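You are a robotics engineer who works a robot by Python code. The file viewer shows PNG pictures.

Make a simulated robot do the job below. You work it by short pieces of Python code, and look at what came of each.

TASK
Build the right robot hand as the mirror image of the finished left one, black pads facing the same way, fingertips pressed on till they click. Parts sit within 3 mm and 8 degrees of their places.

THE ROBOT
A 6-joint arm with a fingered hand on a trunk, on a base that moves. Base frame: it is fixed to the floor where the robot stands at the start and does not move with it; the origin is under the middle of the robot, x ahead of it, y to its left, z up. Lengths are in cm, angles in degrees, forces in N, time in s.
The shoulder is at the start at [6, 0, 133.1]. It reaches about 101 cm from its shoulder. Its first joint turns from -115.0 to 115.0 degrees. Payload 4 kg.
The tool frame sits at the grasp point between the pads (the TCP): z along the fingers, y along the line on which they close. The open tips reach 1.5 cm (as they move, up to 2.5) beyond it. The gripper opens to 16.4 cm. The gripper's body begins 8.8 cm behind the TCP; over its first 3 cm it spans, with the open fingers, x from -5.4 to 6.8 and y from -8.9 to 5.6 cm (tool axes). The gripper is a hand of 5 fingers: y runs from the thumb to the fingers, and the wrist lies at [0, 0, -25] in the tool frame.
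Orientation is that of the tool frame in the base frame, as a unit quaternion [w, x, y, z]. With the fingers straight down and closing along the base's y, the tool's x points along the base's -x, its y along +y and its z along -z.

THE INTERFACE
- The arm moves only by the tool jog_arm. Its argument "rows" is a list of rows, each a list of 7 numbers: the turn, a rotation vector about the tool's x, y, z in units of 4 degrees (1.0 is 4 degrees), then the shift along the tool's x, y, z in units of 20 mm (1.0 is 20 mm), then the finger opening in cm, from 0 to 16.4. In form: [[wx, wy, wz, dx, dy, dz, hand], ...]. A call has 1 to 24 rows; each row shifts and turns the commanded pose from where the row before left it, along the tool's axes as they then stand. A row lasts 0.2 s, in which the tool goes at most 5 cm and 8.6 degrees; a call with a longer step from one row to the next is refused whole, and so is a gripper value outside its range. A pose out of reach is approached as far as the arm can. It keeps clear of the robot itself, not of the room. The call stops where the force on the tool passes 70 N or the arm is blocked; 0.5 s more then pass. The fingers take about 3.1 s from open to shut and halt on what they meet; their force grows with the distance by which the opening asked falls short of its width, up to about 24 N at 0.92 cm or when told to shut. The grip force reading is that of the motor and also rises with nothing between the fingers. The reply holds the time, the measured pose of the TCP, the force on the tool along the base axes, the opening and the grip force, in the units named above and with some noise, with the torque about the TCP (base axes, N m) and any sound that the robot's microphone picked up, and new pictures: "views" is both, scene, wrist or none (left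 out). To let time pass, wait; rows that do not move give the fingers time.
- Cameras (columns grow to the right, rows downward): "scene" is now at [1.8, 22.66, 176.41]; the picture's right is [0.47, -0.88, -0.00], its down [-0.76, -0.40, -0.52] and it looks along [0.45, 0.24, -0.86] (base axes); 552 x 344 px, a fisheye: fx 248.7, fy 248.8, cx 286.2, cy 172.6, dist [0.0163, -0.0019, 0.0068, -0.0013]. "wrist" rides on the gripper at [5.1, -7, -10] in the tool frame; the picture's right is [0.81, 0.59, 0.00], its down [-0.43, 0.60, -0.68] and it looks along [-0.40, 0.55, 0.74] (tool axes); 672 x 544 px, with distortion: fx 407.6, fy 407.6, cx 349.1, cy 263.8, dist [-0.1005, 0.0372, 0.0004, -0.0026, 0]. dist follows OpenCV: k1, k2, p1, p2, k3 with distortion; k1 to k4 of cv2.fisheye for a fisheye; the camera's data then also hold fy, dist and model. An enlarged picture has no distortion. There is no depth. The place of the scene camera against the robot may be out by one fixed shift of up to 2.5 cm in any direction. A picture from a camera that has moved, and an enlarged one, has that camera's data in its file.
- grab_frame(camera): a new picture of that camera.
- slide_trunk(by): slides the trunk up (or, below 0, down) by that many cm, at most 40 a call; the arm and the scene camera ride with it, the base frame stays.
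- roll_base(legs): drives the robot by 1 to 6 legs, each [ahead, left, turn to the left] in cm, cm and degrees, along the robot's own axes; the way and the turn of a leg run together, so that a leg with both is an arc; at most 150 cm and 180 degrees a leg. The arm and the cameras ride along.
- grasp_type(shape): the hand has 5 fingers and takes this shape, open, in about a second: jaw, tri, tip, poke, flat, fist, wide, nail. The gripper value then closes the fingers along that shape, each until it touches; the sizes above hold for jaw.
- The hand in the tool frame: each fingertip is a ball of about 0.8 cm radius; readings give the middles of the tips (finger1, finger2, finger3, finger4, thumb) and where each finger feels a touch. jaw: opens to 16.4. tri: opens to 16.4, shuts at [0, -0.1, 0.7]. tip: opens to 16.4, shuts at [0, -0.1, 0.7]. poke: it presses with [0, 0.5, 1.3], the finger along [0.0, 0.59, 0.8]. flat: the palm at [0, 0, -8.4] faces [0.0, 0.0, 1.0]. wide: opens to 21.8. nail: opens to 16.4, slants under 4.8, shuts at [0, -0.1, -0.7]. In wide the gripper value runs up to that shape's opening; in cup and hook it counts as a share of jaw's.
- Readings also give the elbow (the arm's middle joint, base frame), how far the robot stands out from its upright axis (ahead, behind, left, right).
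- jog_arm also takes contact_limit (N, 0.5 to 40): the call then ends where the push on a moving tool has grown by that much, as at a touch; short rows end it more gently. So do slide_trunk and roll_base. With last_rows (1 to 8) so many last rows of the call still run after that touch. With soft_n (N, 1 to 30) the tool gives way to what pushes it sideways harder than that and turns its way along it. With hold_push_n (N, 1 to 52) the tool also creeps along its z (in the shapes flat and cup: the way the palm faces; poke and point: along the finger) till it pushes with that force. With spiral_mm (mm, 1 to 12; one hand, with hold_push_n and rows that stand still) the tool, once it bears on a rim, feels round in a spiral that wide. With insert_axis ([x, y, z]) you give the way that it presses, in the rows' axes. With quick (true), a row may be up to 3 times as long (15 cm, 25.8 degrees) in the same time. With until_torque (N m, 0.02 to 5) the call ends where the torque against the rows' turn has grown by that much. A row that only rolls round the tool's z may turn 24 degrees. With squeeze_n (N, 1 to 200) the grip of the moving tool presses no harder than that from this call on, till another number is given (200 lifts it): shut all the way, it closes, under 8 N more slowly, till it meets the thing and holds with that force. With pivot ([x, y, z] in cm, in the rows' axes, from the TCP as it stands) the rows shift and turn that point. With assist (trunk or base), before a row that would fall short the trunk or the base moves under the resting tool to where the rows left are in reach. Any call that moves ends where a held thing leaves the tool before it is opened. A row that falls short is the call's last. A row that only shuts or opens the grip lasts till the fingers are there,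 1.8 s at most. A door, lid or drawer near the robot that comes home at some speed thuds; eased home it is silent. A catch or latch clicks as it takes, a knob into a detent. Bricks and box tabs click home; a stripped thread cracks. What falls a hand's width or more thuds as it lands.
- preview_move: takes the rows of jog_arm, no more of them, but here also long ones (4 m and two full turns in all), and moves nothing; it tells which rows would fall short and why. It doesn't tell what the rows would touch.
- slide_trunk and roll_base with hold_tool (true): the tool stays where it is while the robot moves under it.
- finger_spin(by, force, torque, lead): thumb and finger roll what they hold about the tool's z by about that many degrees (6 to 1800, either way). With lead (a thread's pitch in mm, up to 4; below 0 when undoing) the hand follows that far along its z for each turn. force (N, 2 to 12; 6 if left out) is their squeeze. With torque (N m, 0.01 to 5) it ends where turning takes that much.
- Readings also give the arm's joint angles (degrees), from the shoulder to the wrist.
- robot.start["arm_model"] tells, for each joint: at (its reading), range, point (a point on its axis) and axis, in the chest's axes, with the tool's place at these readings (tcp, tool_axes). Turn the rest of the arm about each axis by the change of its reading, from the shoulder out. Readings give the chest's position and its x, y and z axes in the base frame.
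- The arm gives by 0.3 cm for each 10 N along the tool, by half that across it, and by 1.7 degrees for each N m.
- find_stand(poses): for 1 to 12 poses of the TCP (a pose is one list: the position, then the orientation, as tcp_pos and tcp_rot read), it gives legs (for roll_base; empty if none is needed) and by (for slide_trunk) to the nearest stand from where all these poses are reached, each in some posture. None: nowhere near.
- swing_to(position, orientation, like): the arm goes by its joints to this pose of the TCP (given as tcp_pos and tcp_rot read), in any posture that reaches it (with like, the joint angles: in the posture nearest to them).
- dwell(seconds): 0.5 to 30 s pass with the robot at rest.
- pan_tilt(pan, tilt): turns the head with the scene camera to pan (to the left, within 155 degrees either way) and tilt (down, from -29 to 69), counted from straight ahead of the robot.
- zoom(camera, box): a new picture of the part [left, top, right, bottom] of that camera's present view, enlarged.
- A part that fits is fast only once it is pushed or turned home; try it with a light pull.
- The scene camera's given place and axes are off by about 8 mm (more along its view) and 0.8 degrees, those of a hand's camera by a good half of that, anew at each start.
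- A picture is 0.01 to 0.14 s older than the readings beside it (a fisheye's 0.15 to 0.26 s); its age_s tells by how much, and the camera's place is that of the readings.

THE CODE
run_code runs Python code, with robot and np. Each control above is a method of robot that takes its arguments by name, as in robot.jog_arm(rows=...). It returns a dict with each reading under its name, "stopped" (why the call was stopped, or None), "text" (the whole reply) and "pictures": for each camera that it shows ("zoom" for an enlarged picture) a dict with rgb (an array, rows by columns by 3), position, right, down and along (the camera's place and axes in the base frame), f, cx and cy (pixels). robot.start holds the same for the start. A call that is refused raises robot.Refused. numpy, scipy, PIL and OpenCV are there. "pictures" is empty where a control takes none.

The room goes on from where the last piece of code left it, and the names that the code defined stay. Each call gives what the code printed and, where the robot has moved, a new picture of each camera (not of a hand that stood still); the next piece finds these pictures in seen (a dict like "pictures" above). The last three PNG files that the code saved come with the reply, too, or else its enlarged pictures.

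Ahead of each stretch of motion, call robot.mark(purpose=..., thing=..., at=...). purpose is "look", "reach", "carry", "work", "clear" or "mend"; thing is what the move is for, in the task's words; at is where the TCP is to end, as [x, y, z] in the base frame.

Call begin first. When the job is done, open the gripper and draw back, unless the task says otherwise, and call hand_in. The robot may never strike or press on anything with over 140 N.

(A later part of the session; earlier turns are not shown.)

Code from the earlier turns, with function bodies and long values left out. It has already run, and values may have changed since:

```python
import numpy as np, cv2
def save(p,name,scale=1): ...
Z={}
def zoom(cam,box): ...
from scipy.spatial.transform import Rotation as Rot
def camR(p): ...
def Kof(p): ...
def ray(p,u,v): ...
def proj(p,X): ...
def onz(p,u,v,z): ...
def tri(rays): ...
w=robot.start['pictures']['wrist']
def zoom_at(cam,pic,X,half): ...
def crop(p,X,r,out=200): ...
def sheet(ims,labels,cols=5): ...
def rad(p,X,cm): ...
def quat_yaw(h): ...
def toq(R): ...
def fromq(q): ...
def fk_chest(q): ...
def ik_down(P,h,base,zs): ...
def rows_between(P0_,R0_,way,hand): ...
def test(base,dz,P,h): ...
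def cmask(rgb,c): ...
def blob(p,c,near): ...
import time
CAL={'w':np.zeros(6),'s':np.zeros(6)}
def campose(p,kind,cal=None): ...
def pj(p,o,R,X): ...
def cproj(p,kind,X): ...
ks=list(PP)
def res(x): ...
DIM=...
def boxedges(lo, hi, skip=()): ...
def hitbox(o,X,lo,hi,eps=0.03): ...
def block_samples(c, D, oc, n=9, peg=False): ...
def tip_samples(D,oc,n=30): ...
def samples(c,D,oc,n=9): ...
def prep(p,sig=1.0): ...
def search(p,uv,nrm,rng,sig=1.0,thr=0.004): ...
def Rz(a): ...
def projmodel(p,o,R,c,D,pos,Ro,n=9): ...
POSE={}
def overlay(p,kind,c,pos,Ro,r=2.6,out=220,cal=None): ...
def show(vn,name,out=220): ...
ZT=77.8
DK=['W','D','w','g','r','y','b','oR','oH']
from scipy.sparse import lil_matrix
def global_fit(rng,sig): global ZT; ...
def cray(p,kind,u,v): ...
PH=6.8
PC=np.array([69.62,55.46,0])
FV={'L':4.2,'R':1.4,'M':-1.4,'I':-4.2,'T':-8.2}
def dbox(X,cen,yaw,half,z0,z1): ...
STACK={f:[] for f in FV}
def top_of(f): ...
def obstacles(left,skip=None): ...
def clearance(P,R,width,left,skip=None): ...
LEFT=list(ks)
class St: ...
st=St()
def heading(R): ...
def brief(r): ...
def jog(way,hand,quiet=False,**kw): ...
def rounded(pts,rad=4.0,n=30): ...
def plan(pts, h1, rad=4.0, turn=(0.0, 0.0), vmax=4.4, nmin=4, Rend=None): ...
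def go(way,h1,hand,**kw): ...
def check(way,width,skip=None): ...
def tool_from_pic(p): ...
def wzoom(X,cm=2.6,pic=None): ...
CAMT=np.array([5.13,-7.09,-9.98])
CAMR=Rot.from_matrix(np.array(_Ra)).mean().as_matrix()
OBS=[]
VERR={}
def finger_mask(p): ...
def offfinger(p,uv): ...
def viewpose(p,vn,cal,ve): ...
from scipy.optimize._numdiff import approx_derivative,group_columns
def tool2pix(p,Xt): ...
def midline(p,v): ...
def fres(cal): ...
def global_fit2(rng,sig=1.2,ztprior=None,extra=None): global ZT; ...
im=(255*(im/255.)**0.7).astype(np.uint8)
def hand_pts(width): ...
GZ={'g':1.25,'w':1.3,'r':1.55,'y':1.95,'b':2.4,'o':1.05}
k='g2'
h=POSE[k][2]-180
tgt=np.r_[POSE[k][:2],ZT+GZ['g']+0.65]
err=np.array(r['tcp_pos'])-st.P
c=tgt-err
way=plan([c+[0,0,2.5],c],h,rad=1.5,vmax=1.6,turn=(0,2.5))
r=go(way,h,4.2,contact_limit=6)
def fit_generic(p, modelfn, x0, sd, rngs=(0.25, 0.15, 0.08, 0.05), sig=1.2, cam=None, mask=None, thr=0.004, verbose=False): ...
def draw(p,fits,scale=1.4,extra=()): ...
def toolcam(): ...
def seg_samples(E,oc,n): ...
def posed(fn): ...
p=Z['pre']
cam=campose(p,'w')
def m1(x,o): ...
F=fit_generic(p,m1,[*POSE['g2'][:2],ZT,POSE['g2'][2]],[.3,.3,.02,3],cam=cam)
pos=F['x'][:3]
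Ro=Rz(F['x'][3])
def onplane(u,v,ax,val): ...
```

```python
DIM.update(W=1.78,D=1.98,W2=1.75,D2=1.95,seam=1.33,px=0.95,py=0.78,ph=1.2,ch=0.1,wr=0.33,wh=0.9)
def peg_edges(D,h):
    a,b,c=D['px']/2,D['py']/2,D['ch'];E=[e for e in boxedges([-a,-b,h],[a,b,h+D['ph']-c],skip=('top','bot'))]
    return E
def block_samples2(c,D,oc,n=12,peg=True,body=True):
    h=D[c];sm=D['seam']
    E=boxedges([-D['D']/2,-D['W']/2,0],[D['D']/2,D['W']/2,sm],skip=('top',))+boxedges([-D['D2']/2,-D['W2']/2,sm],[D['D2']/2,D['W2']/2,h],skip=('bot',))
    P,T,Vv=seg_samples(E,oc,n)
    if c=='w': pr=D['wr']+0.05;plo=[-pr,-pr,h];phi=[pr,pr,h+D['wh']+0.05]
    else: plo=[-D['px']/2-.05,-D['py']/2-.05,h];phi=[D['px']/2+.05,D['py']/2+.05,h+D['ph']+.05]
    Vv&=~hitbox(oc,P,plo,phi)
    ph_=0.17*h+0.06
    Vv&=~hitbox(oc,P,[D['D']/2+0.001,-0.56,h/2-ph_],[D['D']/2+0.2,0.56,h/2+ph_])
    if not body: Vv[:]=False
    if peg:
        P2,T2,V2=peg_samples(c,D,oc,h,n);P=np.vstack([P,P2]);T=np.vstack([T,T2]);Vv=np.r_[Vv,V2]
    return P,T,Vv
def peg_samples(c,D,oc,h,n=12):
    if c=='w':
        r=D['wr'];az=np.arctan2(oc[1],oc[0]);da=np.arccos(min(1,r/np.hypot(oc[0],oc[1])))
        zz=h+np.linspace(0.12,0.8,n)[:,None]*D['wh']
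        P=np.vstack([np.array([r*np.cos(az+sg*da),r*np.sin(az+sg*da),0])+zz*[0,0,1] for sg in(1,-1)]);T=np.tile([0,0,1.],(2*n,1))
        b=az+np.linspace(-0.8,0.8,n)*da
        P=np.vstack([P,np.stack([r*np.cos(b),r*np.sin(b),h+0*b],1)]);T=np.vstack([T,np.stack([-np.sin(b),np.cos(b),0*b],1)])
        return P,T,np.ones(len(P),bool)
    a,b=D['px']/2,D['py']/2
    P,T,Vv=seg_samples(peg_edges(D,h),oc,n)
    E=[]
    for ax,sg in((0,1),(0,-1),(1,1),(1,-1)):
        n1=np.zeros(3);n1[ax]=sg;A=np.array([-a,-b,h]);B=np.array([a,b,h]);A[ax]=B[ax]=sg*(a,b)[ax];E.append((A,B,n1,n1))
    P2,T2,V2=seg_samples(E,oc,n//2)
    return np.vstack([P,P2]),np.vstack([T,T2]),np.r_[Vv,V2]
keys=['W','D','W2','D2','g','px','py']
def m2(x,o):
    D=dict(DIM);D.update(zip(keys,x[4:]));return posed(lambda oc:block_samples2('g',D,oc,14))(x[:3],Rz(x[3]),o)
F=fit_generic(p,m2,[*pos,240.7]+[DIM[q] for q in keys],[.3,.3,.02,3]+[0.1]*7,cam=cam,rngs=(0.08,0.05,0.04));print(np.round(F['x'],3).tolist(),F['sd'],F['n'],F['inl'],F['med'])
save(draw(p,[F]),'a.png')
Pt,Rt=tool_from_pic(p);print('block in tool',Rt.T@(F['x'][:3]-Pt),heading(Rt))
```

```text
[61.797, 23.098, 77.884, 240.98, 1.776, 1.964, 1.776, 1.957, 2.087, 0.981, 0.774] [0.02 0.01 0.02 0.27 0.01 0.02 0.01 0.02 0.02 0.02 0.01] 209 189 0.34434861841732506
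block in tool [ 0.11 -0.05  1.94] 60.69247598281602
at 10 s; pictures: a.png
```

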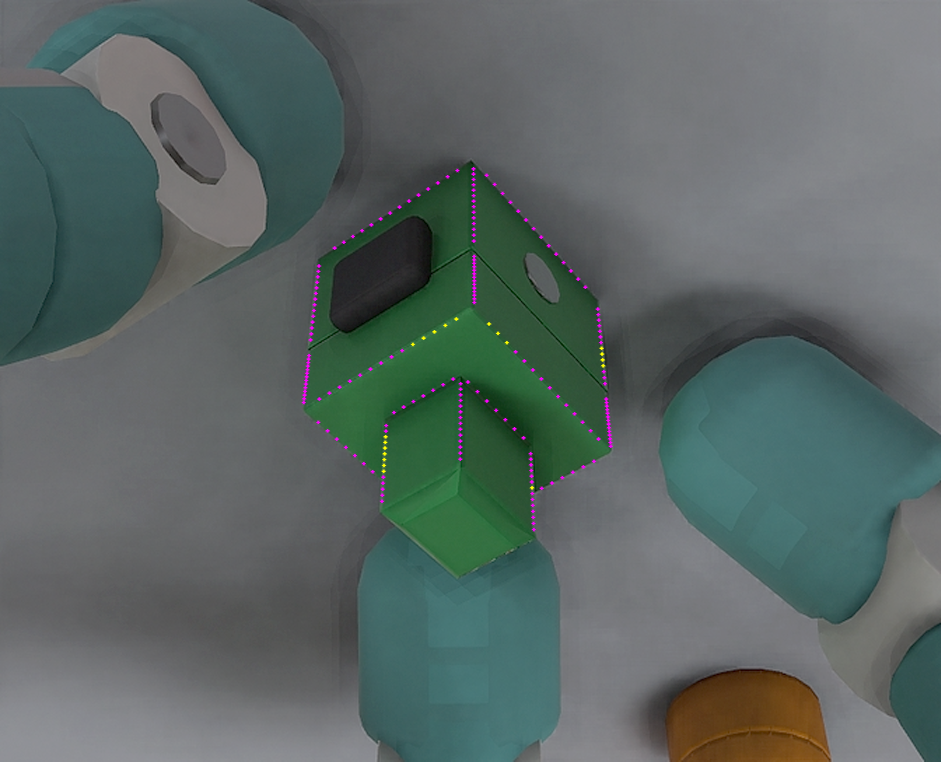

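```python
DIM.update(W=1.776,D=1.965,W2=1.776,D2=1.96,g=2.08,w=2.175,r=2.77,y=3.56,b=4.36,px=0.98,py=0.775,oR=0.94,oH=2.14)
def samples(c,D,oc,n=9): 
    if c=='o': return tip_samples(D,oc)
    D=dict(D);D['W2']=D['W'];D['D2']=D['D'];return block_samples2(c,D,oc,max(4,n*2//3),peg=False)
BT=np.array([[0,1,0],[-1,0,0],[0,0,-1.]])@np.diag([1,1,1])
# block axes in the tool frame: pad (+x) toward the thumb (-y), up = -z
BT=np.stack([[0,-1,0],np.cross([0,0,-1],[0,-1,0]),[0,0,-1]],1).astype(float)
def pfn(c,n=14,**kw): return (lambda oc:tip_samples(DIM,oc)) if c=='o' else (lambda oc:block_samples2(c,DIM,oc,n,**kw))
def inhand(c,p,x0,sd=(.2,.2,.1,3,3,5),rngs=(0.2,0.12,0.07,0.04)):
    def m(x,o): return posed(pfn(c))(x[:3],Rot.from_rotvec(np.radians(x[3:6])).as_matrix()@BT,o)
    F=fit_generic(p,m,x0,sd,cam=toolcam(),rngs=rngs)
    print('in hand',F['x'],'sd',F['sd'],'n',F['n'],F['inl'],'med %.2f'%F['med']);return F
def tzoom(Xt,cm=2.6):
    o,R=toolcam();u,v=pj(w,o,R,np.atleast_2d(np.array(Xt,float)))[0];d=(np.array(Xt)-o)@R[:,2]
    hy=max(45.4,cm*407.6/d);hx=hy*672/544
    return zoom('wrist',[u-hx,v-hy,u+hx,v+hy])
F0=inhand('g',Z['pre'],[0.1,-0.05,1.94,0,0,0])
robot.mark(purpose='reach',thing='green segment for the thumb',at=tgt.tolist())
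r=jog([(st.P,st.R)],0.0,squeeze_n=14)
print(r['text'])
p=tzoom([0,0,0.4],2.8);F=inhand('g',p,F0['x'])
save(draw(p,[F]),'a.png')
```

```text
in hand [ 0.11 -0.05  1.94 -0.03  0.21 -0.29] sd [0.01 0.02 0.03 0.33 0.27 0.24] n 209 192 med 0.37
t 11.2 pos [61.82 23.22 79.65] err [-0.22 -0.02 -0.03] rot err [-0.17 -0.19 -0.07] F [-0.6, -0.6, 0.1] w 2.3 gf 14.5 stop None ['mean force: [-0.13, -0.04, 0.35]', 'touch: [-, [0.88, 0.97, 0.61], [-0.21, 1.02, 0.5], -, [0.16, -1.08, 0.48]]', "joints allow a turn about the tool's z of: [260.0, -80.0]"]
t: 11.2
tcp_pos: [61.82, 23.22, 79.65]
tcp_rot: [0.002, 0.251, 0.968, -0.001]
contact_force: [-0.6, -0.6, 0.1]
mean force: [-0.13, -0.04, 0.35]
torque: [-0.06, 0.03, -0.02]
width: 2.3
grasp_force: 14.5
shape: tri
fingertips: [[10.93, -3.52, -0.76], [0.98, 1.49, 0.6], [-0.91, 1.26, 0.49], [-10.85, -3.64, -0.82], [-0.08, -1.56, 0.46]]
touch: [-, [0.88, 0.97, 0.61], [-0.21, 1.02, 0.5], -, [0.16, -1.08, 0.48]]
joint angles: [24.9, 63.9, 0.0, 129.4, 0.0, -13.6, -85.8]
elbow: [66.6, 20.71, 145.08]
joints allow a turn about the tool's z of: [260.0, -80.0]
trunk travel left (down, up): [-85.9, 13.1]
robot x, y, heading: [30.46, 34.78, -0.1]
stands out: [44.2, 33.2, 30.8, 30.8]
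chest position: [30.77, 34.98, 133.03]
chest axes: [[1.0, -0.0032, -0.0013], [0.0032, 1.0, -0.0001], [0.0013, 0.0001, 1.0]]
head pan, tilt: [28.2, 58.9]
in hand [ 0.18  0.03  1.88  0.97 -1.8  -8.73] sd [0.02 0.04 0.06 0.49 0.3  0.36] n 133 93 med 0.82
at 11 s; pictures: scene, wrist, a.png
```

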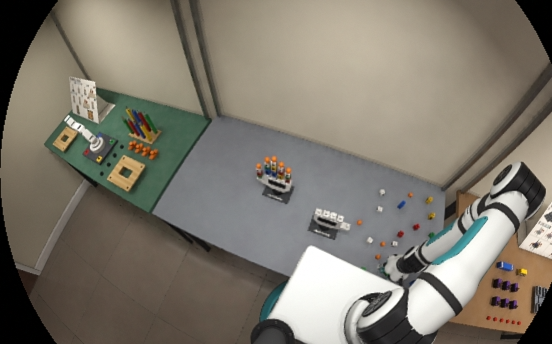

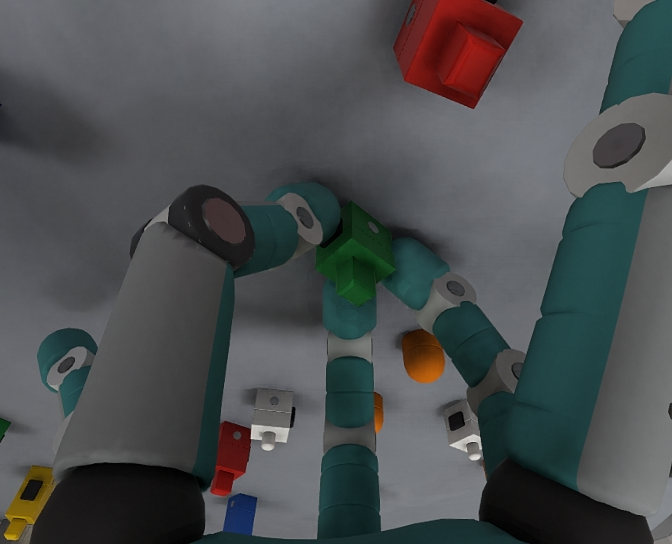

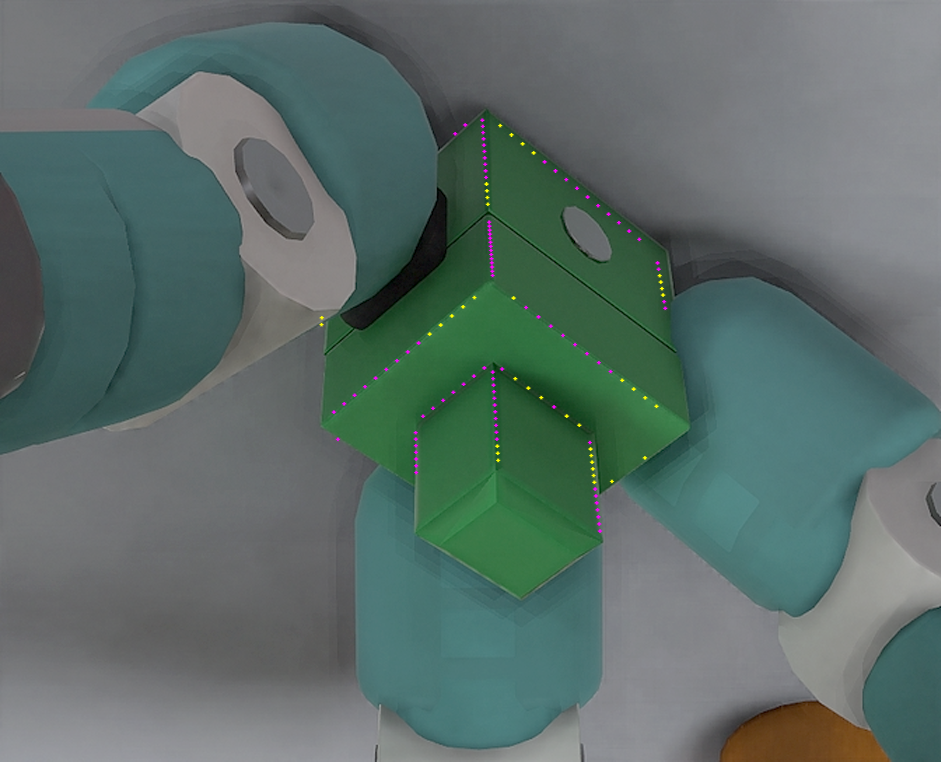

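```python
def inhand_multi(c,p,x0,yaws=(-12,-6,0,6,12),sd=(.3,.3,.15,4,4,8)):
    best=None
    def m(x,o): return posed(pfn(c))(x[:3],Rot.from_rotvec(np.radians(x[3:6])).as_matrix()@BT,o)
    for dy in (yaws if c!='o' else (0,)):
        xs=np.array(x0,float);xs[5]+=dy
        F=fit_generic(p,m,xs,sd,cam=toolcam(),rngs=(0.25,0.15,0.1,0.07))
        F=fit_generic(p,m,F['x'],sd,cam=toolcam(),rngs=(0.1,0.06,0.04,0.04))
        if best is None or F['inl']>best['inl']: best=F
    F=best;print('in hand',F['x'],'sd',F['sd'],'n',F['n'],F['inl'],'med %.2f'%F['med']);return F
F=inhand_multi('g',p,F['x'],yaws=(-4,0,4));FH=F
save(draw(p,[F]),'a.png')
print(tool_from_pic(Z['pre'])[0],tool_from_pic(p)[0],tool_from_pic(seen['wrist'])[0],r['tcp_pos'])
# palm model: local frame with +x toward the robot (pad side); knuckles along y
PM={'kx':2.3,'ky':2.1,'pitch':2.8,'thumb':4.0,'L':90.1,'R':91.05,'M':91.35,'I':90.85,'T':85.75,'top':89.7,'bx':2.5,'by':10.9,'shelfend':9.3}
def fy_of(f,M): return {'L':-1.5,'R':-.5,'M':.5,'I':1.5}[f]*M['pitch'] if f!='T' else 1.5*M['pitch']+M['thumb']
def palm_samples(M,oc,stack,n=8,only=None):
    P=[];T=[];Vv=[];solids=[];tag=[]
    def add(S_,f): P.append(S_[0]);T.append(S_[1]);Vv.append(S_[2]);tag.extend([f]*len(S_[0]))
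    for f in 'LRMIT':
        y=fy_of(f,M);off=np.array([0,y,0.])
        if f!='T':
            lo=[-M['kx']/2,y-M['ky']/2,M['top']];hi=[M['kx']/2,y+M['ky']/2,M[f]];add(seg_samples(boxedges(lo,hi,skip=('bot',)),oc,n),f);solids.append((lo,hi))
        else:
            lo=[-M['bx']/2,M['by']/2,M['T']-0.9];hi=[M['bx']/2,M['shelfend'],M['T']]
            E=[e for e in boxedges(lo,hi,skip=('bot',)) if not(e[0][1]==lo[1] and e[1][1]==lo[1])];add(seg_samples(E,oc,n),f);solids.append((lo,hi))
        z=M[f];last='g'
        for c in stack[f]:
            o2=off+[0,0,z]
            if c=='o':
                S_=tip_samples(DIM,oc-o2);add((S_[0]+o2,S_[1],S_[2]),f);solids.append((o2+[-.6,-.6,0],o2+[.6,.6,DIM['oH']-.3]));z+=DIM['oH']
            else:
                S_=block_samples2(c,DIM,oc-o2,n,peg=False);add((S_[0]+o2,S_[1],S_[2]),f);solids.append((o2+[-DIM['D']/2,-DIM['W']/2,0],o2+[DIM['D']/2,DIM['W']/2,DIM[c]]));z+=DIM[c]
            last=c
        if last!='o':
            S_=peg_samples(last,DIM,oc-off,z,n);add((S_[0]+off,S_[1],S_[2]),f)
            a,b,hh=(DIM['wr']*.72,DIM['wr']*.72,DIM['wh']) if last=='w' else (DIM['px']/2,DIM['py']/2,DIM['ph'])
            solids.append((off+[-a,-b,z],off+[a,b,z+hh]))
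    lo=[-M['bx']/2,-M['by']/2,M['top']-4];hi=[M['bx']/2,M['by']/2,M['top']];add(seg_samples(boxedges(lo,hi,skip=('bot',)),oc,2*n),'P');solids.append((lo,hi))
    P=np.vstack(P);T=np.vstack(T);Vv=np.concatenate(Vv)
    for lo,hi in solids: Vv&=~hitbox(oc,P,np.array(lo)+0.01,np.array(hi)-0.01,0.05)
    if only: Vv&=np.array([t in only for t in tag])
    return P,T,Vv
PALM=np.array([PC[0]-0.3,PC[1]-0.28,0,PH+180])
ims=[]
for pp,kind in ((Z['pw'],'w'),(Z['p1'],'s')):
    def m(x,o): return posed(lambda oc:palm_samples(PM,oc,STACK))(x[:3],Rz(x[3]),o)
    G=fit_generic(pp,m,PALM,[.3,.3,.1,2],cam=campose(pp,kind),rngs=(.3,.2,.1,.1));print(G['x'],G['n'],G['inl']);ims.append(draw(pp,[G])[:760])
save(np.hstack(ims),'b.png')
```

```text
in hand [  0.27   0.06   1.83  -0.67  -0.83 -10.16] sd [0.02 0.02 0.04 0.41 0.28 0.26] n 150 143 med 0.44
[61.92 23.1  79.82] [61.91 23.1  79.83] [61.91 23.1  79.83] [61.82, 23.22, 79.65]
[ 69.13  54.94  -0.03 186.84] 358 290
[ 69.17  55.18   0.02 186.86] 287 235
at 11 s; pictures: a.png, b.png
```

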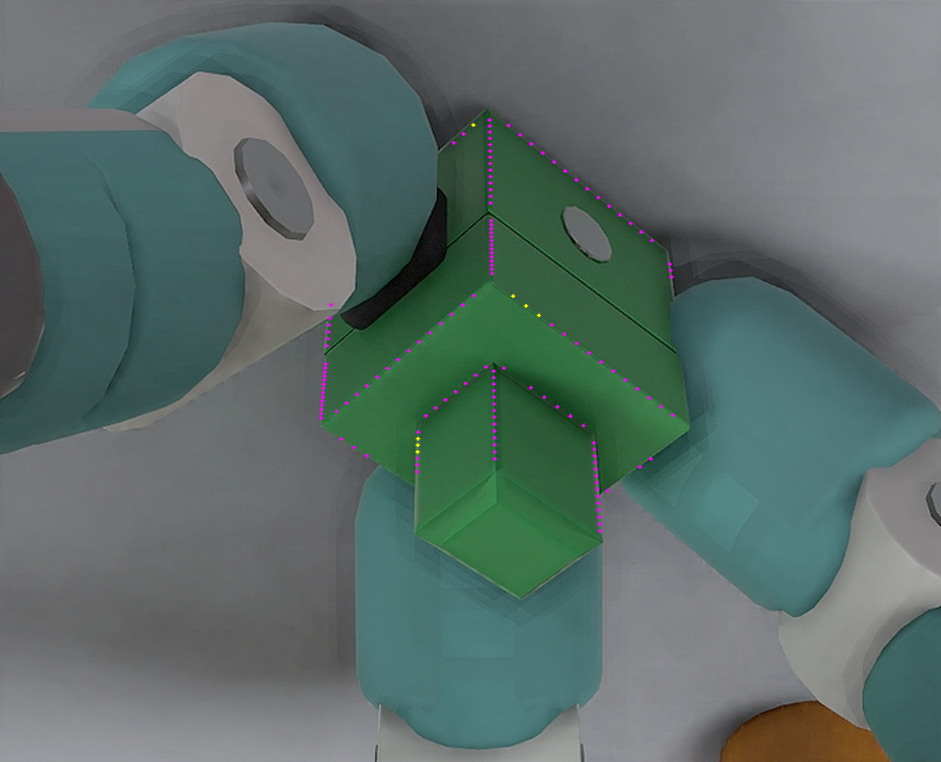

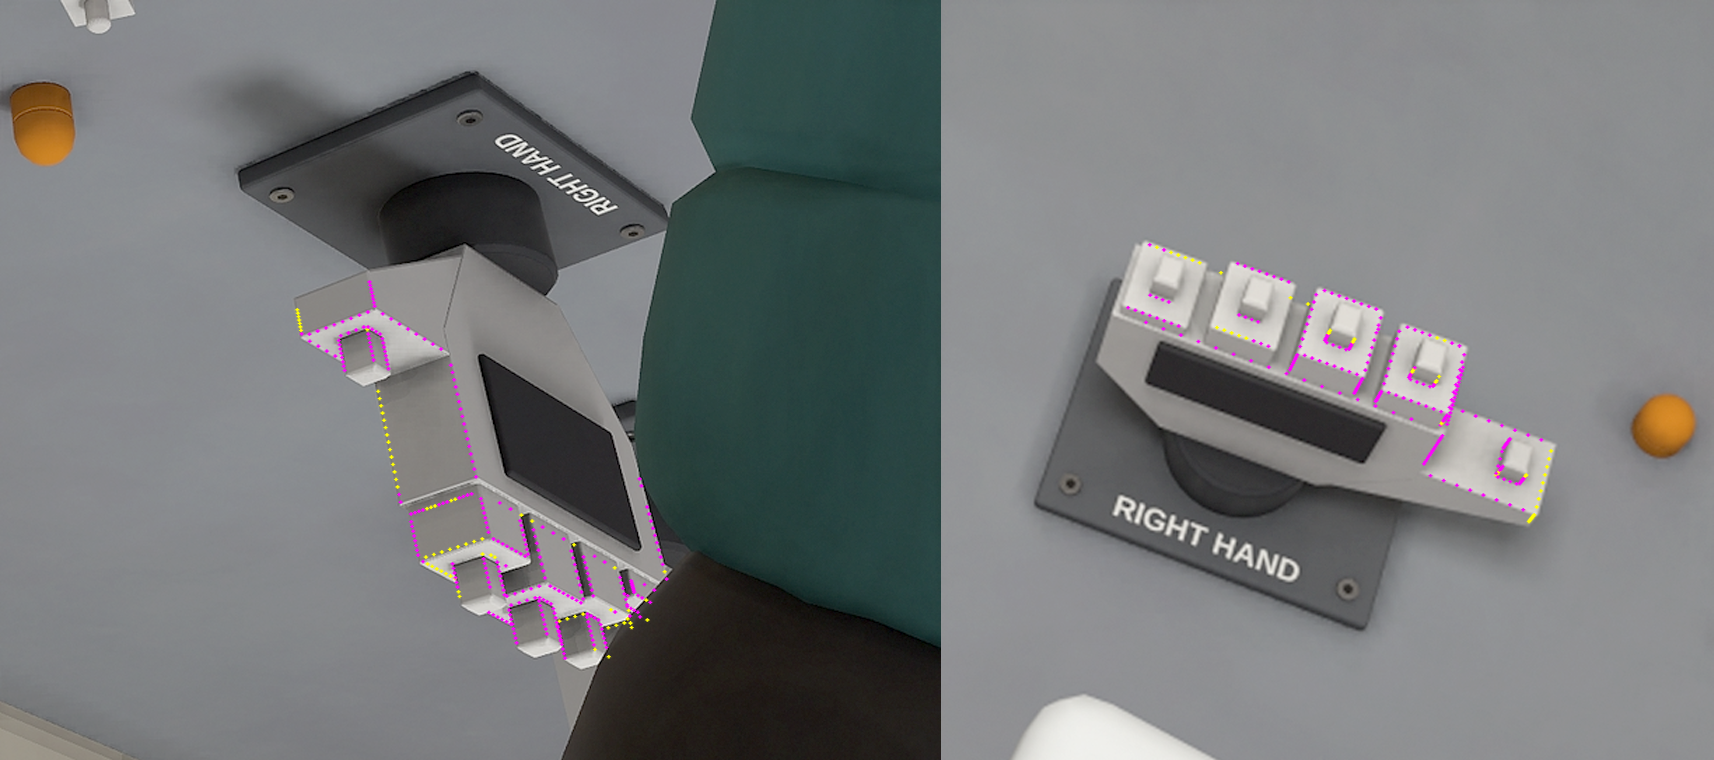

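```python
PALM=np.array([69.15,55.05,0,186.85]);PH=6.85
U=np.array([np.cos(np.radians(PH)),np.sin(np.radians(PH)),0]);Vd=np.array([-U[1],U[0],0]);PC=np.r_[PALM[:2],0]
robot.mark(purpose='mend',thing='green segment for the thumb',at=st.P.tolist())
r=jog([(st.P,st.R)],4.8)
p=tzoom([0,0,0.4],2.8);F=inhand_multi('g',p,FH['x'],yaws=(-4,0,4))
save(draw(p,[F]),'a.png');print(r['fingertips'])
```

```text
t 12.8 pos [61.83 23.21 79.65] err [-0.21 -0.03 -0.03] rot err [-0.17 -0.19 -0.07] F [0.3, 0.5, 0.0] w 4.83 gf 0.0 stop None ['mean force: [0.08, 0.11, -0.05]', "joints allow a turn about the tool's z of: [260.0, -80.0]"]
in hand [  0.3    0.37   2.14  -4.06  -2.   -21.24] sd [0.03 0.03 0.05 0.42 0.41 0.33] n 109 83 med 0.69
[[11.12, -3.65, -0.89], [1.92, 2.56, 0.67], [-1.93, 2.65, 0.63], [-11.12, -3.55, -0.91], [-0.01, -3.2, 0.67]]
at 13 s; pictures: scene, wrist, a.png
```

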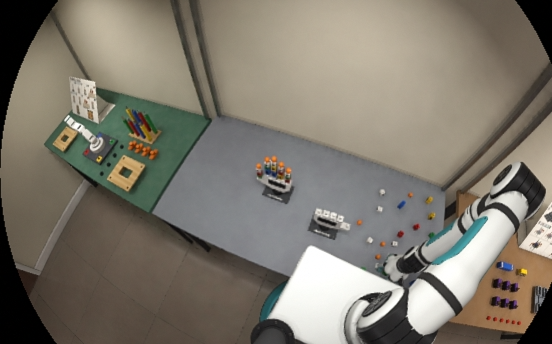

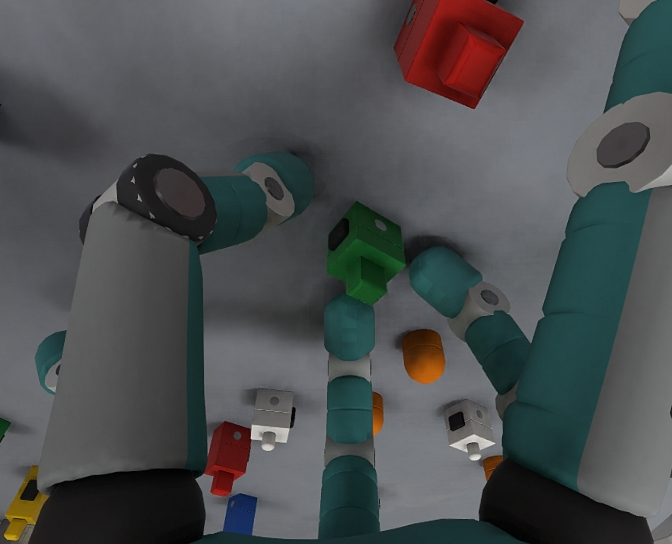

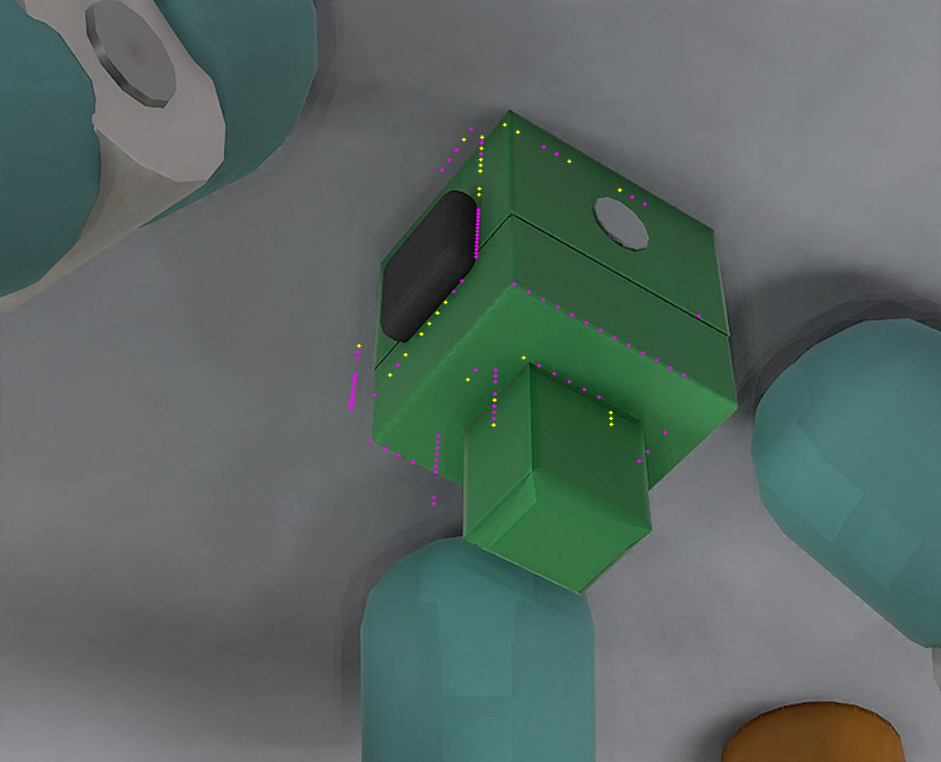

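```python
def grads(p,sig):
    key='_gr%.1f'%sig
    if key not in p:
        G=prep(p,sig);p[key]=(cv2.Sobel(G,cv2.CV_32F,1,0)/8,cv2.Sobel(G,cv2.CV_32F,0,1)/8)
    return p[key]
def edge_score(p,uv,nr,vis,sig,shifts=None):
    gx,gy=grads(p,sig);H,W_=gx.shape[:2];uv=uv[vis];nr=nr[vis]
    sh=np.zeros((1,2)) if shifts is None else shifts
    q=np.round(uv[None]+sh[:,None]).astype(int);ins=(q[...,0]>=0)&(q[...,0]<W_)&(q[...,1]>=0)&(q[...,1]<H)
    q=np.clip(q,0,[W_-1,H-1]);a=gx[q[...,1],q[...,0]];b=gy[q[...,1],q[...,0]]
    gn=np.linalg.norm(a*nr[None,:,:1]+b*nr[None,:,1:],axis=2);gt=np.linalg.norm(a*nr[None,:,1:]-b*nr[None,:,:1],axis=2)
    v=np.clip((gn-1.5*gt)*sig/0.02,0,1)**0.7*ins
    return v.mean(1)
def pm(p,cam,modelfn,x):
    o,R=cam;X,T,Vv=modelfn(x,o);uv=pj(p,o,R,X);t=pj(p,o,R,X+0.01*T)-uv;t/=np.linalg.norm(t,axis=1,keepdims=True)+1e-12
    return uv,np.stack([-t[:,1],t[:,0]],1),Vv,X
def fit_search(p,modelfn,x0,sd,cam,iyaw=None,yaws=(0,),span=0.7,top=4,mask=None):
    x0=np.array(x0,float);cands=[]
    for dy in yaws:
        x=x0.copy()
        if iyaw is not None: x[iyaw]+=dy
        uv,nr,Vv,X=pm(p,cam,modelfn,x)
        if mask is not None: Vv=Vv&mask(X,uv)
        Jx=np.stack([(pm(p,cam,modelfn,x+0.01*np.eye(len(x))[i])[0][Vv]-uv[Vv]).mean(0)/0.01 for i in(0,1)],1)
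        sc=np.linalg.norm(Jx,2);step=3.0/sc;g=np.arange(-span,span+1e-6,step);D2=np.stack(np.meshgrid(g,g),-1).reshape(-1,2)
        s_=edge_score(p,uv,nr,Vv,2.5,D2@Jx.T);i=s_.argmax();x[:2]+=D2[i];cands.append((s_[i],x))
    cands.sort(key=lambda c:-c[0]);best=None
    for s_,x in cands[:top]:
        x1=x.copy()
        F=fit_generic(p,modelfn,x1,sd,cam=cam,rngs=(0.14,0.1,0.07,0.05,0.04),mask=mask,thr=0.006)
        uv,nr,Vv,X=pm(p,cam,modelfn,F['x']);Vv=Vv&offfinger(p,uv)
        if mask is not None: Vv=Vv&mask(X,uv)
        F['score']=float(edge_score(p,uv,nr,Vv,1.5)[0])
        if best is None or F['score']>best['score']: best=F
    return best
def handmodel(c): 
    return lambda x,o: posed(pfn(c))(x[:3],Rot.from_rotvec(np.radians([x[3],x[4],0])).as_matrix()@Rz(x[5])@BT,o)
def handR(x): return Rot.from_rotvec(np.radians([x[3],x[4],0])).as_matrix()@Rz(x[5])@BT
def inhand(c,p,x0,sd=(.3,.3,.12,3,3,8),yaws=np.arange(-24,25,4),span=0.7):
    F=fit_search(p,handmodel(c),x0,sd,toolcam(),5,yaws if c!='o' else (0,),span)
    print('in hand',F['x'],'sd',F['sd'],'n',F['n'],F['inl'],'med %.2f score %.2f'%(F['med'],F['score']));return F
t0=time.time();F=inhand('g',p,[0.2,0.1,1.92,0,0,-10],sd=(.3,.3,.1,.3,.3,8));print(time.time()-t0)
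save(draw(p,[F]),'a.png')
```

```text
in hand [  0.56   0.25   1.88  -0.09  -0.06 -18.74] sd [0.01 0.02 0.03 0.2  0.17 0.23] n 197 190 med 0.40 score 0.88
2.500359535217285
at 13 s; pictures: a.png
```

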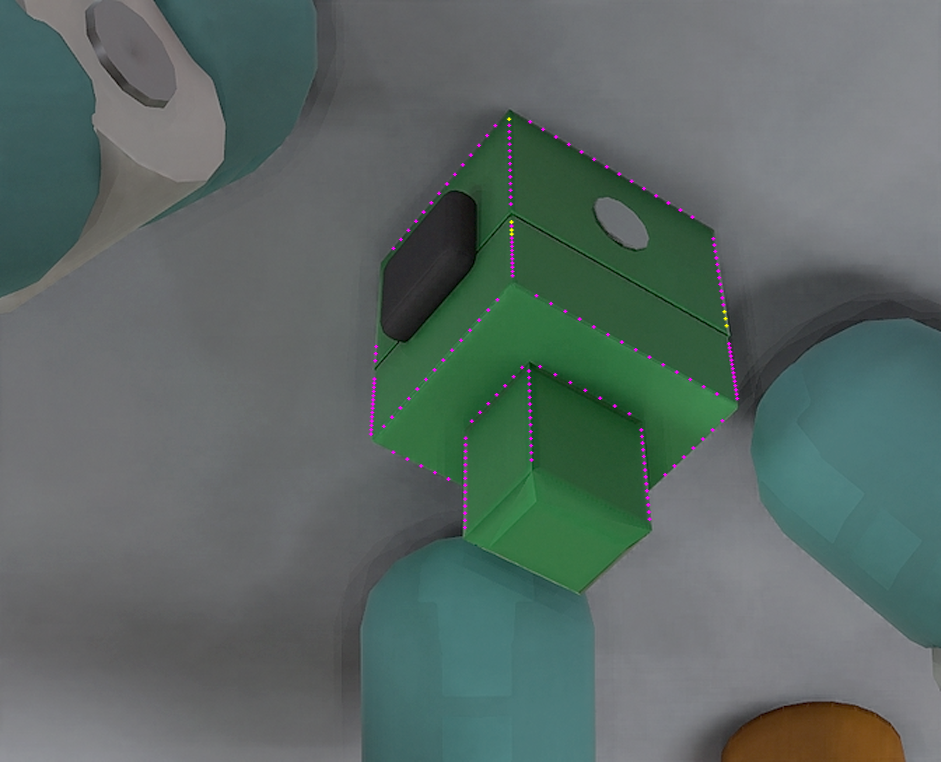

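```python
def align_to(F,want):
    # tool pose (upright) in which the thing seen at F lies at 'want' in the tool, with no twist
    x=F['x'];Xw=st.P+st.R@x[:3];hn=st.h-x[5];Rn=quat_yaw(hn)
    return Xw-Rn@np.array(want,float),hn
Pn,hn=align_to(F,[-0.02,-0.55,F['x'][2]+0.08]);print(Pn,hn,clearance(Pn+[-.15,-.1,.1],quat_yaw(hn),4.8,LEFT,'g2'))
way=plan([Pn],hn,nmin=3)
robot.mark(purpose='mend',thing='green segment for the thumb',at=Pn.tolist())
r=go(way,hn,4.8)
p=tzoom([0,0,0.4],2.8);F1=inhand('g',p,[0,-0.55,1.96,0,0,0],sd=(.3,.3,.1,.3,.3,8),yaws=(-4,0,4),span=0.4)
if abs(F1['x'][0])<0.12 and abs(F1['x'][5])<2:
    r=jog([(st.P,st.R)],0.0,squeeze_n=14);print(r['fingertips'])
    p=tzoom([0,0,0.4],2.8);F=inhand('g',p,F1['x'],yaws=np.arange(-16,17,4));save(draw(p,[F]),'a.png')
```

```text
[61.75 24.27 79.76] 79.73455856861627 (0.43766174683820647, 'o4')
t 14.2 pos [61.51 24.08 79.82] err [-0.24 -0.19  0.06] rot err [-0.23  0.02  0.05] F [0.4, -0.9, 0.4] w 4.86 gf 0.0 stop None ["joints allow a turn about the tool's z of: [270.0, -70.0]"]
in hand [-0.1  -0.53  1.98 -0.17 -0.02  0.89] sd [0.01 0.01 0.02 0.19 0.18 0.21] n 208 185 med 0.29 score 0.79
t 15.9 pos [61.53 24.07 79.82] err [-0.22 -0.2   0.06] rot err [-0.11  0.01  0.05] F [0.8, -0.1, -0.4] w 2.0 gf 10.3 stop None ['mean force: [-0.09, 0.06, 0.29]', 'touch: [-, [0.23, 1.02, 0.57], [-1.14, 1.13, 0.59], -, [-0.14, -0.85, 0.58]]', "joints allow a turn about the tool's z of: [270.0, -70.0]"]
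[[11.06, -3.52, -0.82], [0.91, 1.17, 0.66], [-1.2, 1.73, 0.76], [-10.98, -3.48, -0.85], [0.04, -1.54, 0.6]]
in hand [-0.17  0.1   1.95 -0.94  0.83  2.52] sd [0.02 0.03 0.04 0.47 0.29 0.31] n 145 130 med 0.36 score 0.74
at 16 s; pictures: scene, wrist, a.png
```

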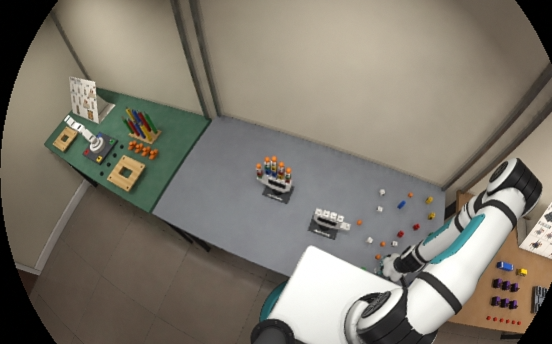

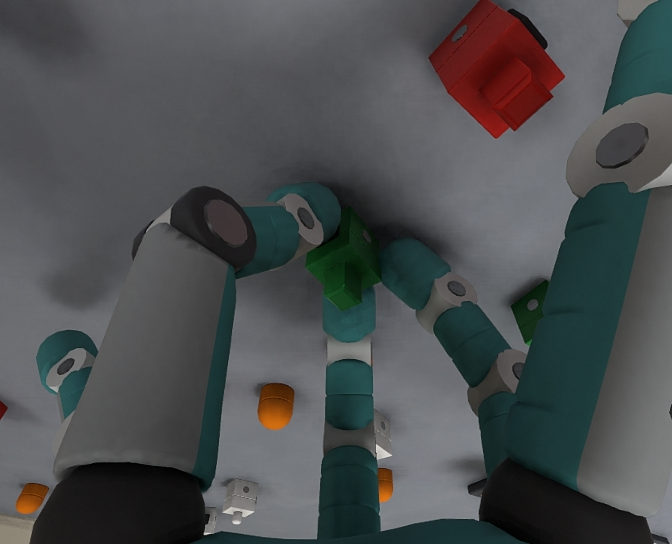

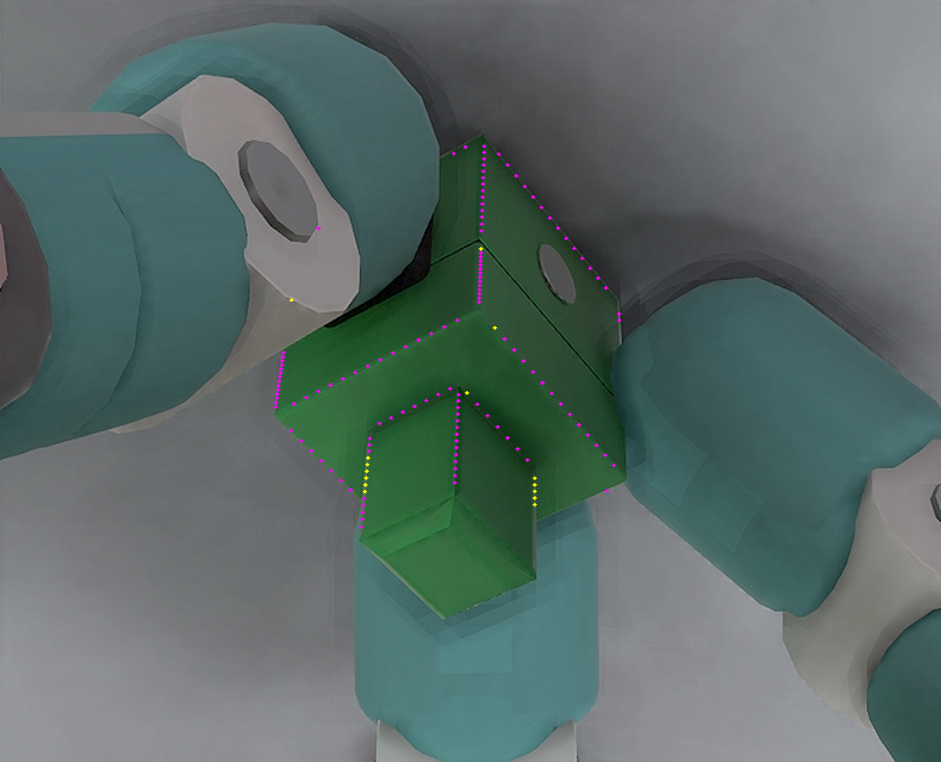

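```python
def peg_xy(f): return (np.r_[PALM[:2],0]+Rz(PALM[3])@[0,fy_of(f,PM),0])
def top_of(f): return PM[f]+sum(DIM['oH'] if c=='o' else DIM[c] for c in STACK[f])
def peg_h(f): return DIM['wh'] if STACK[f][-1:]==['w'] else DIM['ph']
def tool_for(f,x,up,c='g',h=None):
    # tool pose that puts the held part (in-hand pose x) upright, 'up' cm over its seat on finger f
    Rb=Rz(PALM[3])
    if c=='o': R=quat_yaw(h)@Rot.from_rotvec(np.radians([x[3],x[4],0])).as_matrix().T
    else: R=Rb@handR(x).T
    return peg_xy(f)+[0,0,top_of(f)+up]-R@np.array(x[:3]),R
FH=F;LEFT.remove('g2')
Ph,Rh=tool_for('T',FH['x'],1.2+1.0);hh=heading(Rh)
way=plan([st.P+[0,0,7],Ph-3.5*U-3*Vd+[0,0,3.5],Ph+[0,0,1.5],Ph],hh,rad=[5,5,1.5],turn=(4,4),Rend=Rh)
print(len(way),Ph,hh,[ (round(c[0],1),c[1]) for c in (clearance(P,R,2.2,LEFT,'fT') for P,R in way)])
Ps,Rs=tool_for('T',FH['x'],0);print('seated',clearance(Ps,Rs,2.2,LEFT,'fT'),clearance(Ps,Rs,3.8,LEFT,'fT'))
```

```text
13 [70.03 47.09 89.9 ] 9.360598497409317 [(1.7, 'r3'), (3.4, 'r3'), (5.2, 'o4'), (6.3, 'g3'), (7.0, 'g3'), (7.7, 'g3'), (8.6, 'w3'), (6.7, 'fI'), (5.1, 'fI'), (3.6, 'fI'), (1.8, 'fI'), (0.5, 'fI'), (0.2, 'palm')]
seated (0.04058093790714323, 'palm') (0.09433353940491329, 'palm')
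at 16 s; pictures: none, as the robot has not moved
```

```python
def obstacles(left,skip=None):
    O=[];PCc=np.r_[PALM[:2],0];a=PALM[3]
    for k in left:
        if k==skip: continue
        if k[0]=='o': O.append((k,POSE[k][:2],0,(0.85,0.85),ZT,ZT+2.1))
        else:
            O.append((k,POSE[k][:2],POSE[k][2],(1.05,0.9),ZT,ZT+DIM[k[0]]));O.append((k,POSE[k][:2],POSE[k][2],(.5,.4),ZT,ZT+DIM[k[0]]+1.2))
    O.append(('palm',PCc,a,(1.27,5.47),ZT+3,PM['top']));O.append(('shelf',PCc-7.4*Vd,a,(1.25,2.0),ZT+3,PM['T']));O.append(('plate',PCc,a,(4.7,6.2),ZT,ZT+0.7));O.append(('wrist',PCc,a,(2.5,2.5),ZT,ZT+4))
    for f in FV:
        if 'f'+f==skip: continue
        c=peg_xy(f);O.append(('k'+f,c,a,(1.15,1.05),84,PM[f]))
        if STACK[f]: O.append(('f'+f,c,a,(1.0,0.9),84,top_of(f)-(0.3 if STACK[f][-1]=='o' else 0)))
        if STACK[f][-1:]!=['o']: O.append(('p'+f,c,a,(.5,.4),84,top_of(f)+peg_h(f)))
    O.append(('sample',np.array([74.2,81.8]),PH+1,(1.5,7.6),ZT,104))
    return O
print('seated',clearance(Ps,Rs,2.0,LEFT,'fT'),clearance(Ps,Rs,3.8,LEFT,'fT'))
robot.mark(purpose='carry',thing='green segment for the thumb',at=Ps.tolist())
r=go(way,hh,0.0);print(r['fingertips'])
p=tzoom([0,0,2.2],3.9);Z['h1']=p
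F=inhand('g',tzoom([0,0,0.4],2.8),FH['x'],yaws=np.arange(-8,9,4),span=0.3)
save(p,'a.png',1.5)
```

```text
seated (0.1753041438976909, 'palm') (0.22845405249977568, 'palm')
t 19.2 pos [65.35 38.11 91.73] err [-4.68 -8.98  1.83] rot err [ 0.74 -0.13 22.06] F [0.8, 0.2, -0.6] w 1.86 gf 14.1 stop None ['touch: [-, [0.21, 0.88, 0.55], [-1.12, 1.2, 0.68], -, [-0.25, -0.84, 0.61]]', "out of reach, approached as far as the arm can: row 9 (row 9: the arm can't take that pose from this posture; short by 2.5 cm and 7.0 degrees)", "joints allow a turn about the tool's z of: [360.0, -160.0]"]
[[9.87, -3.24, 0.0], [0.71, 1.09, 0.62], [-1.37, 1.72, 0.59], [-9.88, -3.18, 0.11], [-0.02, -1.28, 0.42]]
in hand [-0.58  0.3   2.05 -1.95 -3.58  4.58] sd [0.04 0.05 0.08 0.67 0.51 0.6 ] n 66 41 med 1.01 score 0.37
at 19 s; pictures: scene, wrist, a.png
```

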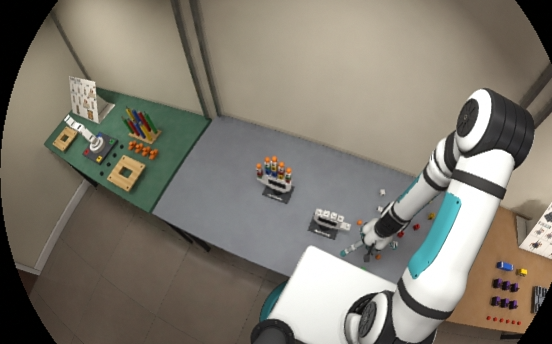

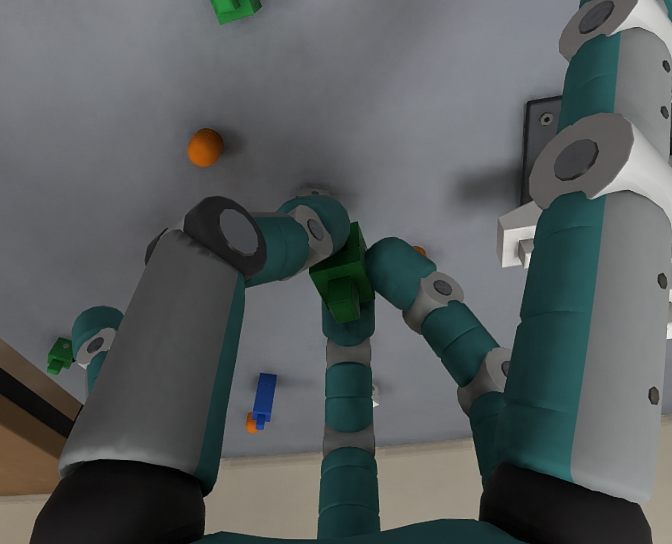

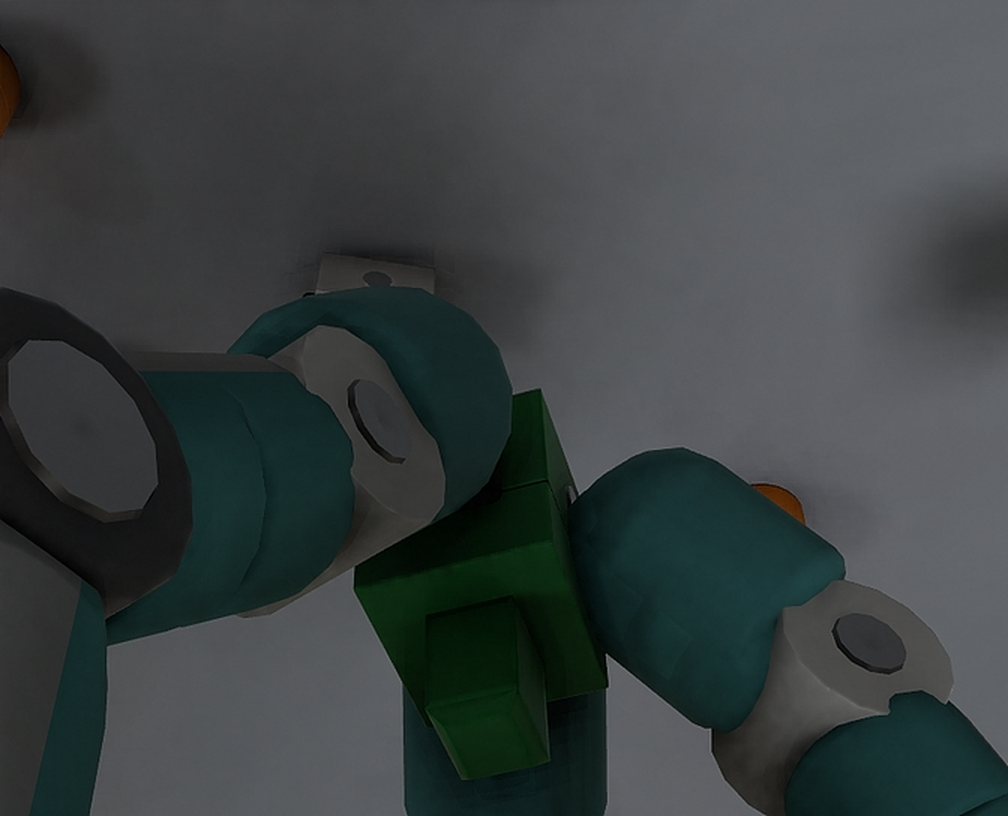

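```python
print(r['text'])
p=tzoom([0,0,0.4],2.8);F=inhand('g',p,[-0.2,0.1,1.95,0,0,20],yaws=np.arange(-12,13,4),span=0.6,sd=(.3,.3,.2,5,5,8))
im=draw(p,[F]);o,R=toolcam()
for t in np.array(r['fingertips'])[[1,2,4]]:
    q=pj(p,o,R,t[None])[0]*1.4;rr=0.8*p['f']/((t-o)@R[:,2])*1.4
    cv2.circle(im,(int(q[0]),int(q[1])),int(rr),(0,255,255),1,cv2.LINE_AA)
save(im,'a.png')
save(zoom_at('scene',seen['scene'],[66,38,96],45),'b.png',1.5)
```

```text
t: 19.2
tcp_pos: [65.35, 38.11, 91.73]
tcp_rot: [-0.001, 0.489, 0.872, -0.005]
contact_force: [0.8, 0.2, -0.6]
torque: [-0.01, 0.0, 0.0]
width: 1.86
grasp_force: 14.1
shape: tri
fingertips: [[9.87, -3.24, 0.0], [0.71, 1.09, 0.62], [-1.37, 1.72, 0.59], [-9.88, -3.18, 0.11], [-0.02, -1.28, 0.42]]
touch: [-, [0.21, 0.88, 0.55], [-1.12, 1.2, 0.68], -, [-0.25, -0.84, 0.61]]
joint angles: [-6.3, 40.7, 0.0, 140.4, 24.4, -0.7, -49.7]
elbow: [62.59, 37.69, 157.33]
out of reach, approached as far as the arm can: row 9 (row 9: the arm can't take that pose from this posture; short by 2.5 cm and 7.0 degrees)
joints allow a turn about the tool's z of: [360.0, -160.0]
trunk travel left (down, up): [-85.9, 13.1]
robot x, y, heading: [30.46, 34.78, -0.1]
stands out: [41.4, 33.2, 30.8, 30.8]
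chest position: [30.6, 35.13, 133.12]
chest axes: [[1.0, -0.0032, -0.0013], [0.0032, 1.0, -0.0011], [0.0013, 0.0011, 1.0]]
head pan, tilt: [28.2, 58.9]
in hand [-0.55  0.39  1.82  1.64 -1.32 20.08] sd [0.03 0.04 0.04 0.73 0.41 0.32] n 138 117 med 0.54 score 0.82
at 19 s; pictures: a.png, b.png
```

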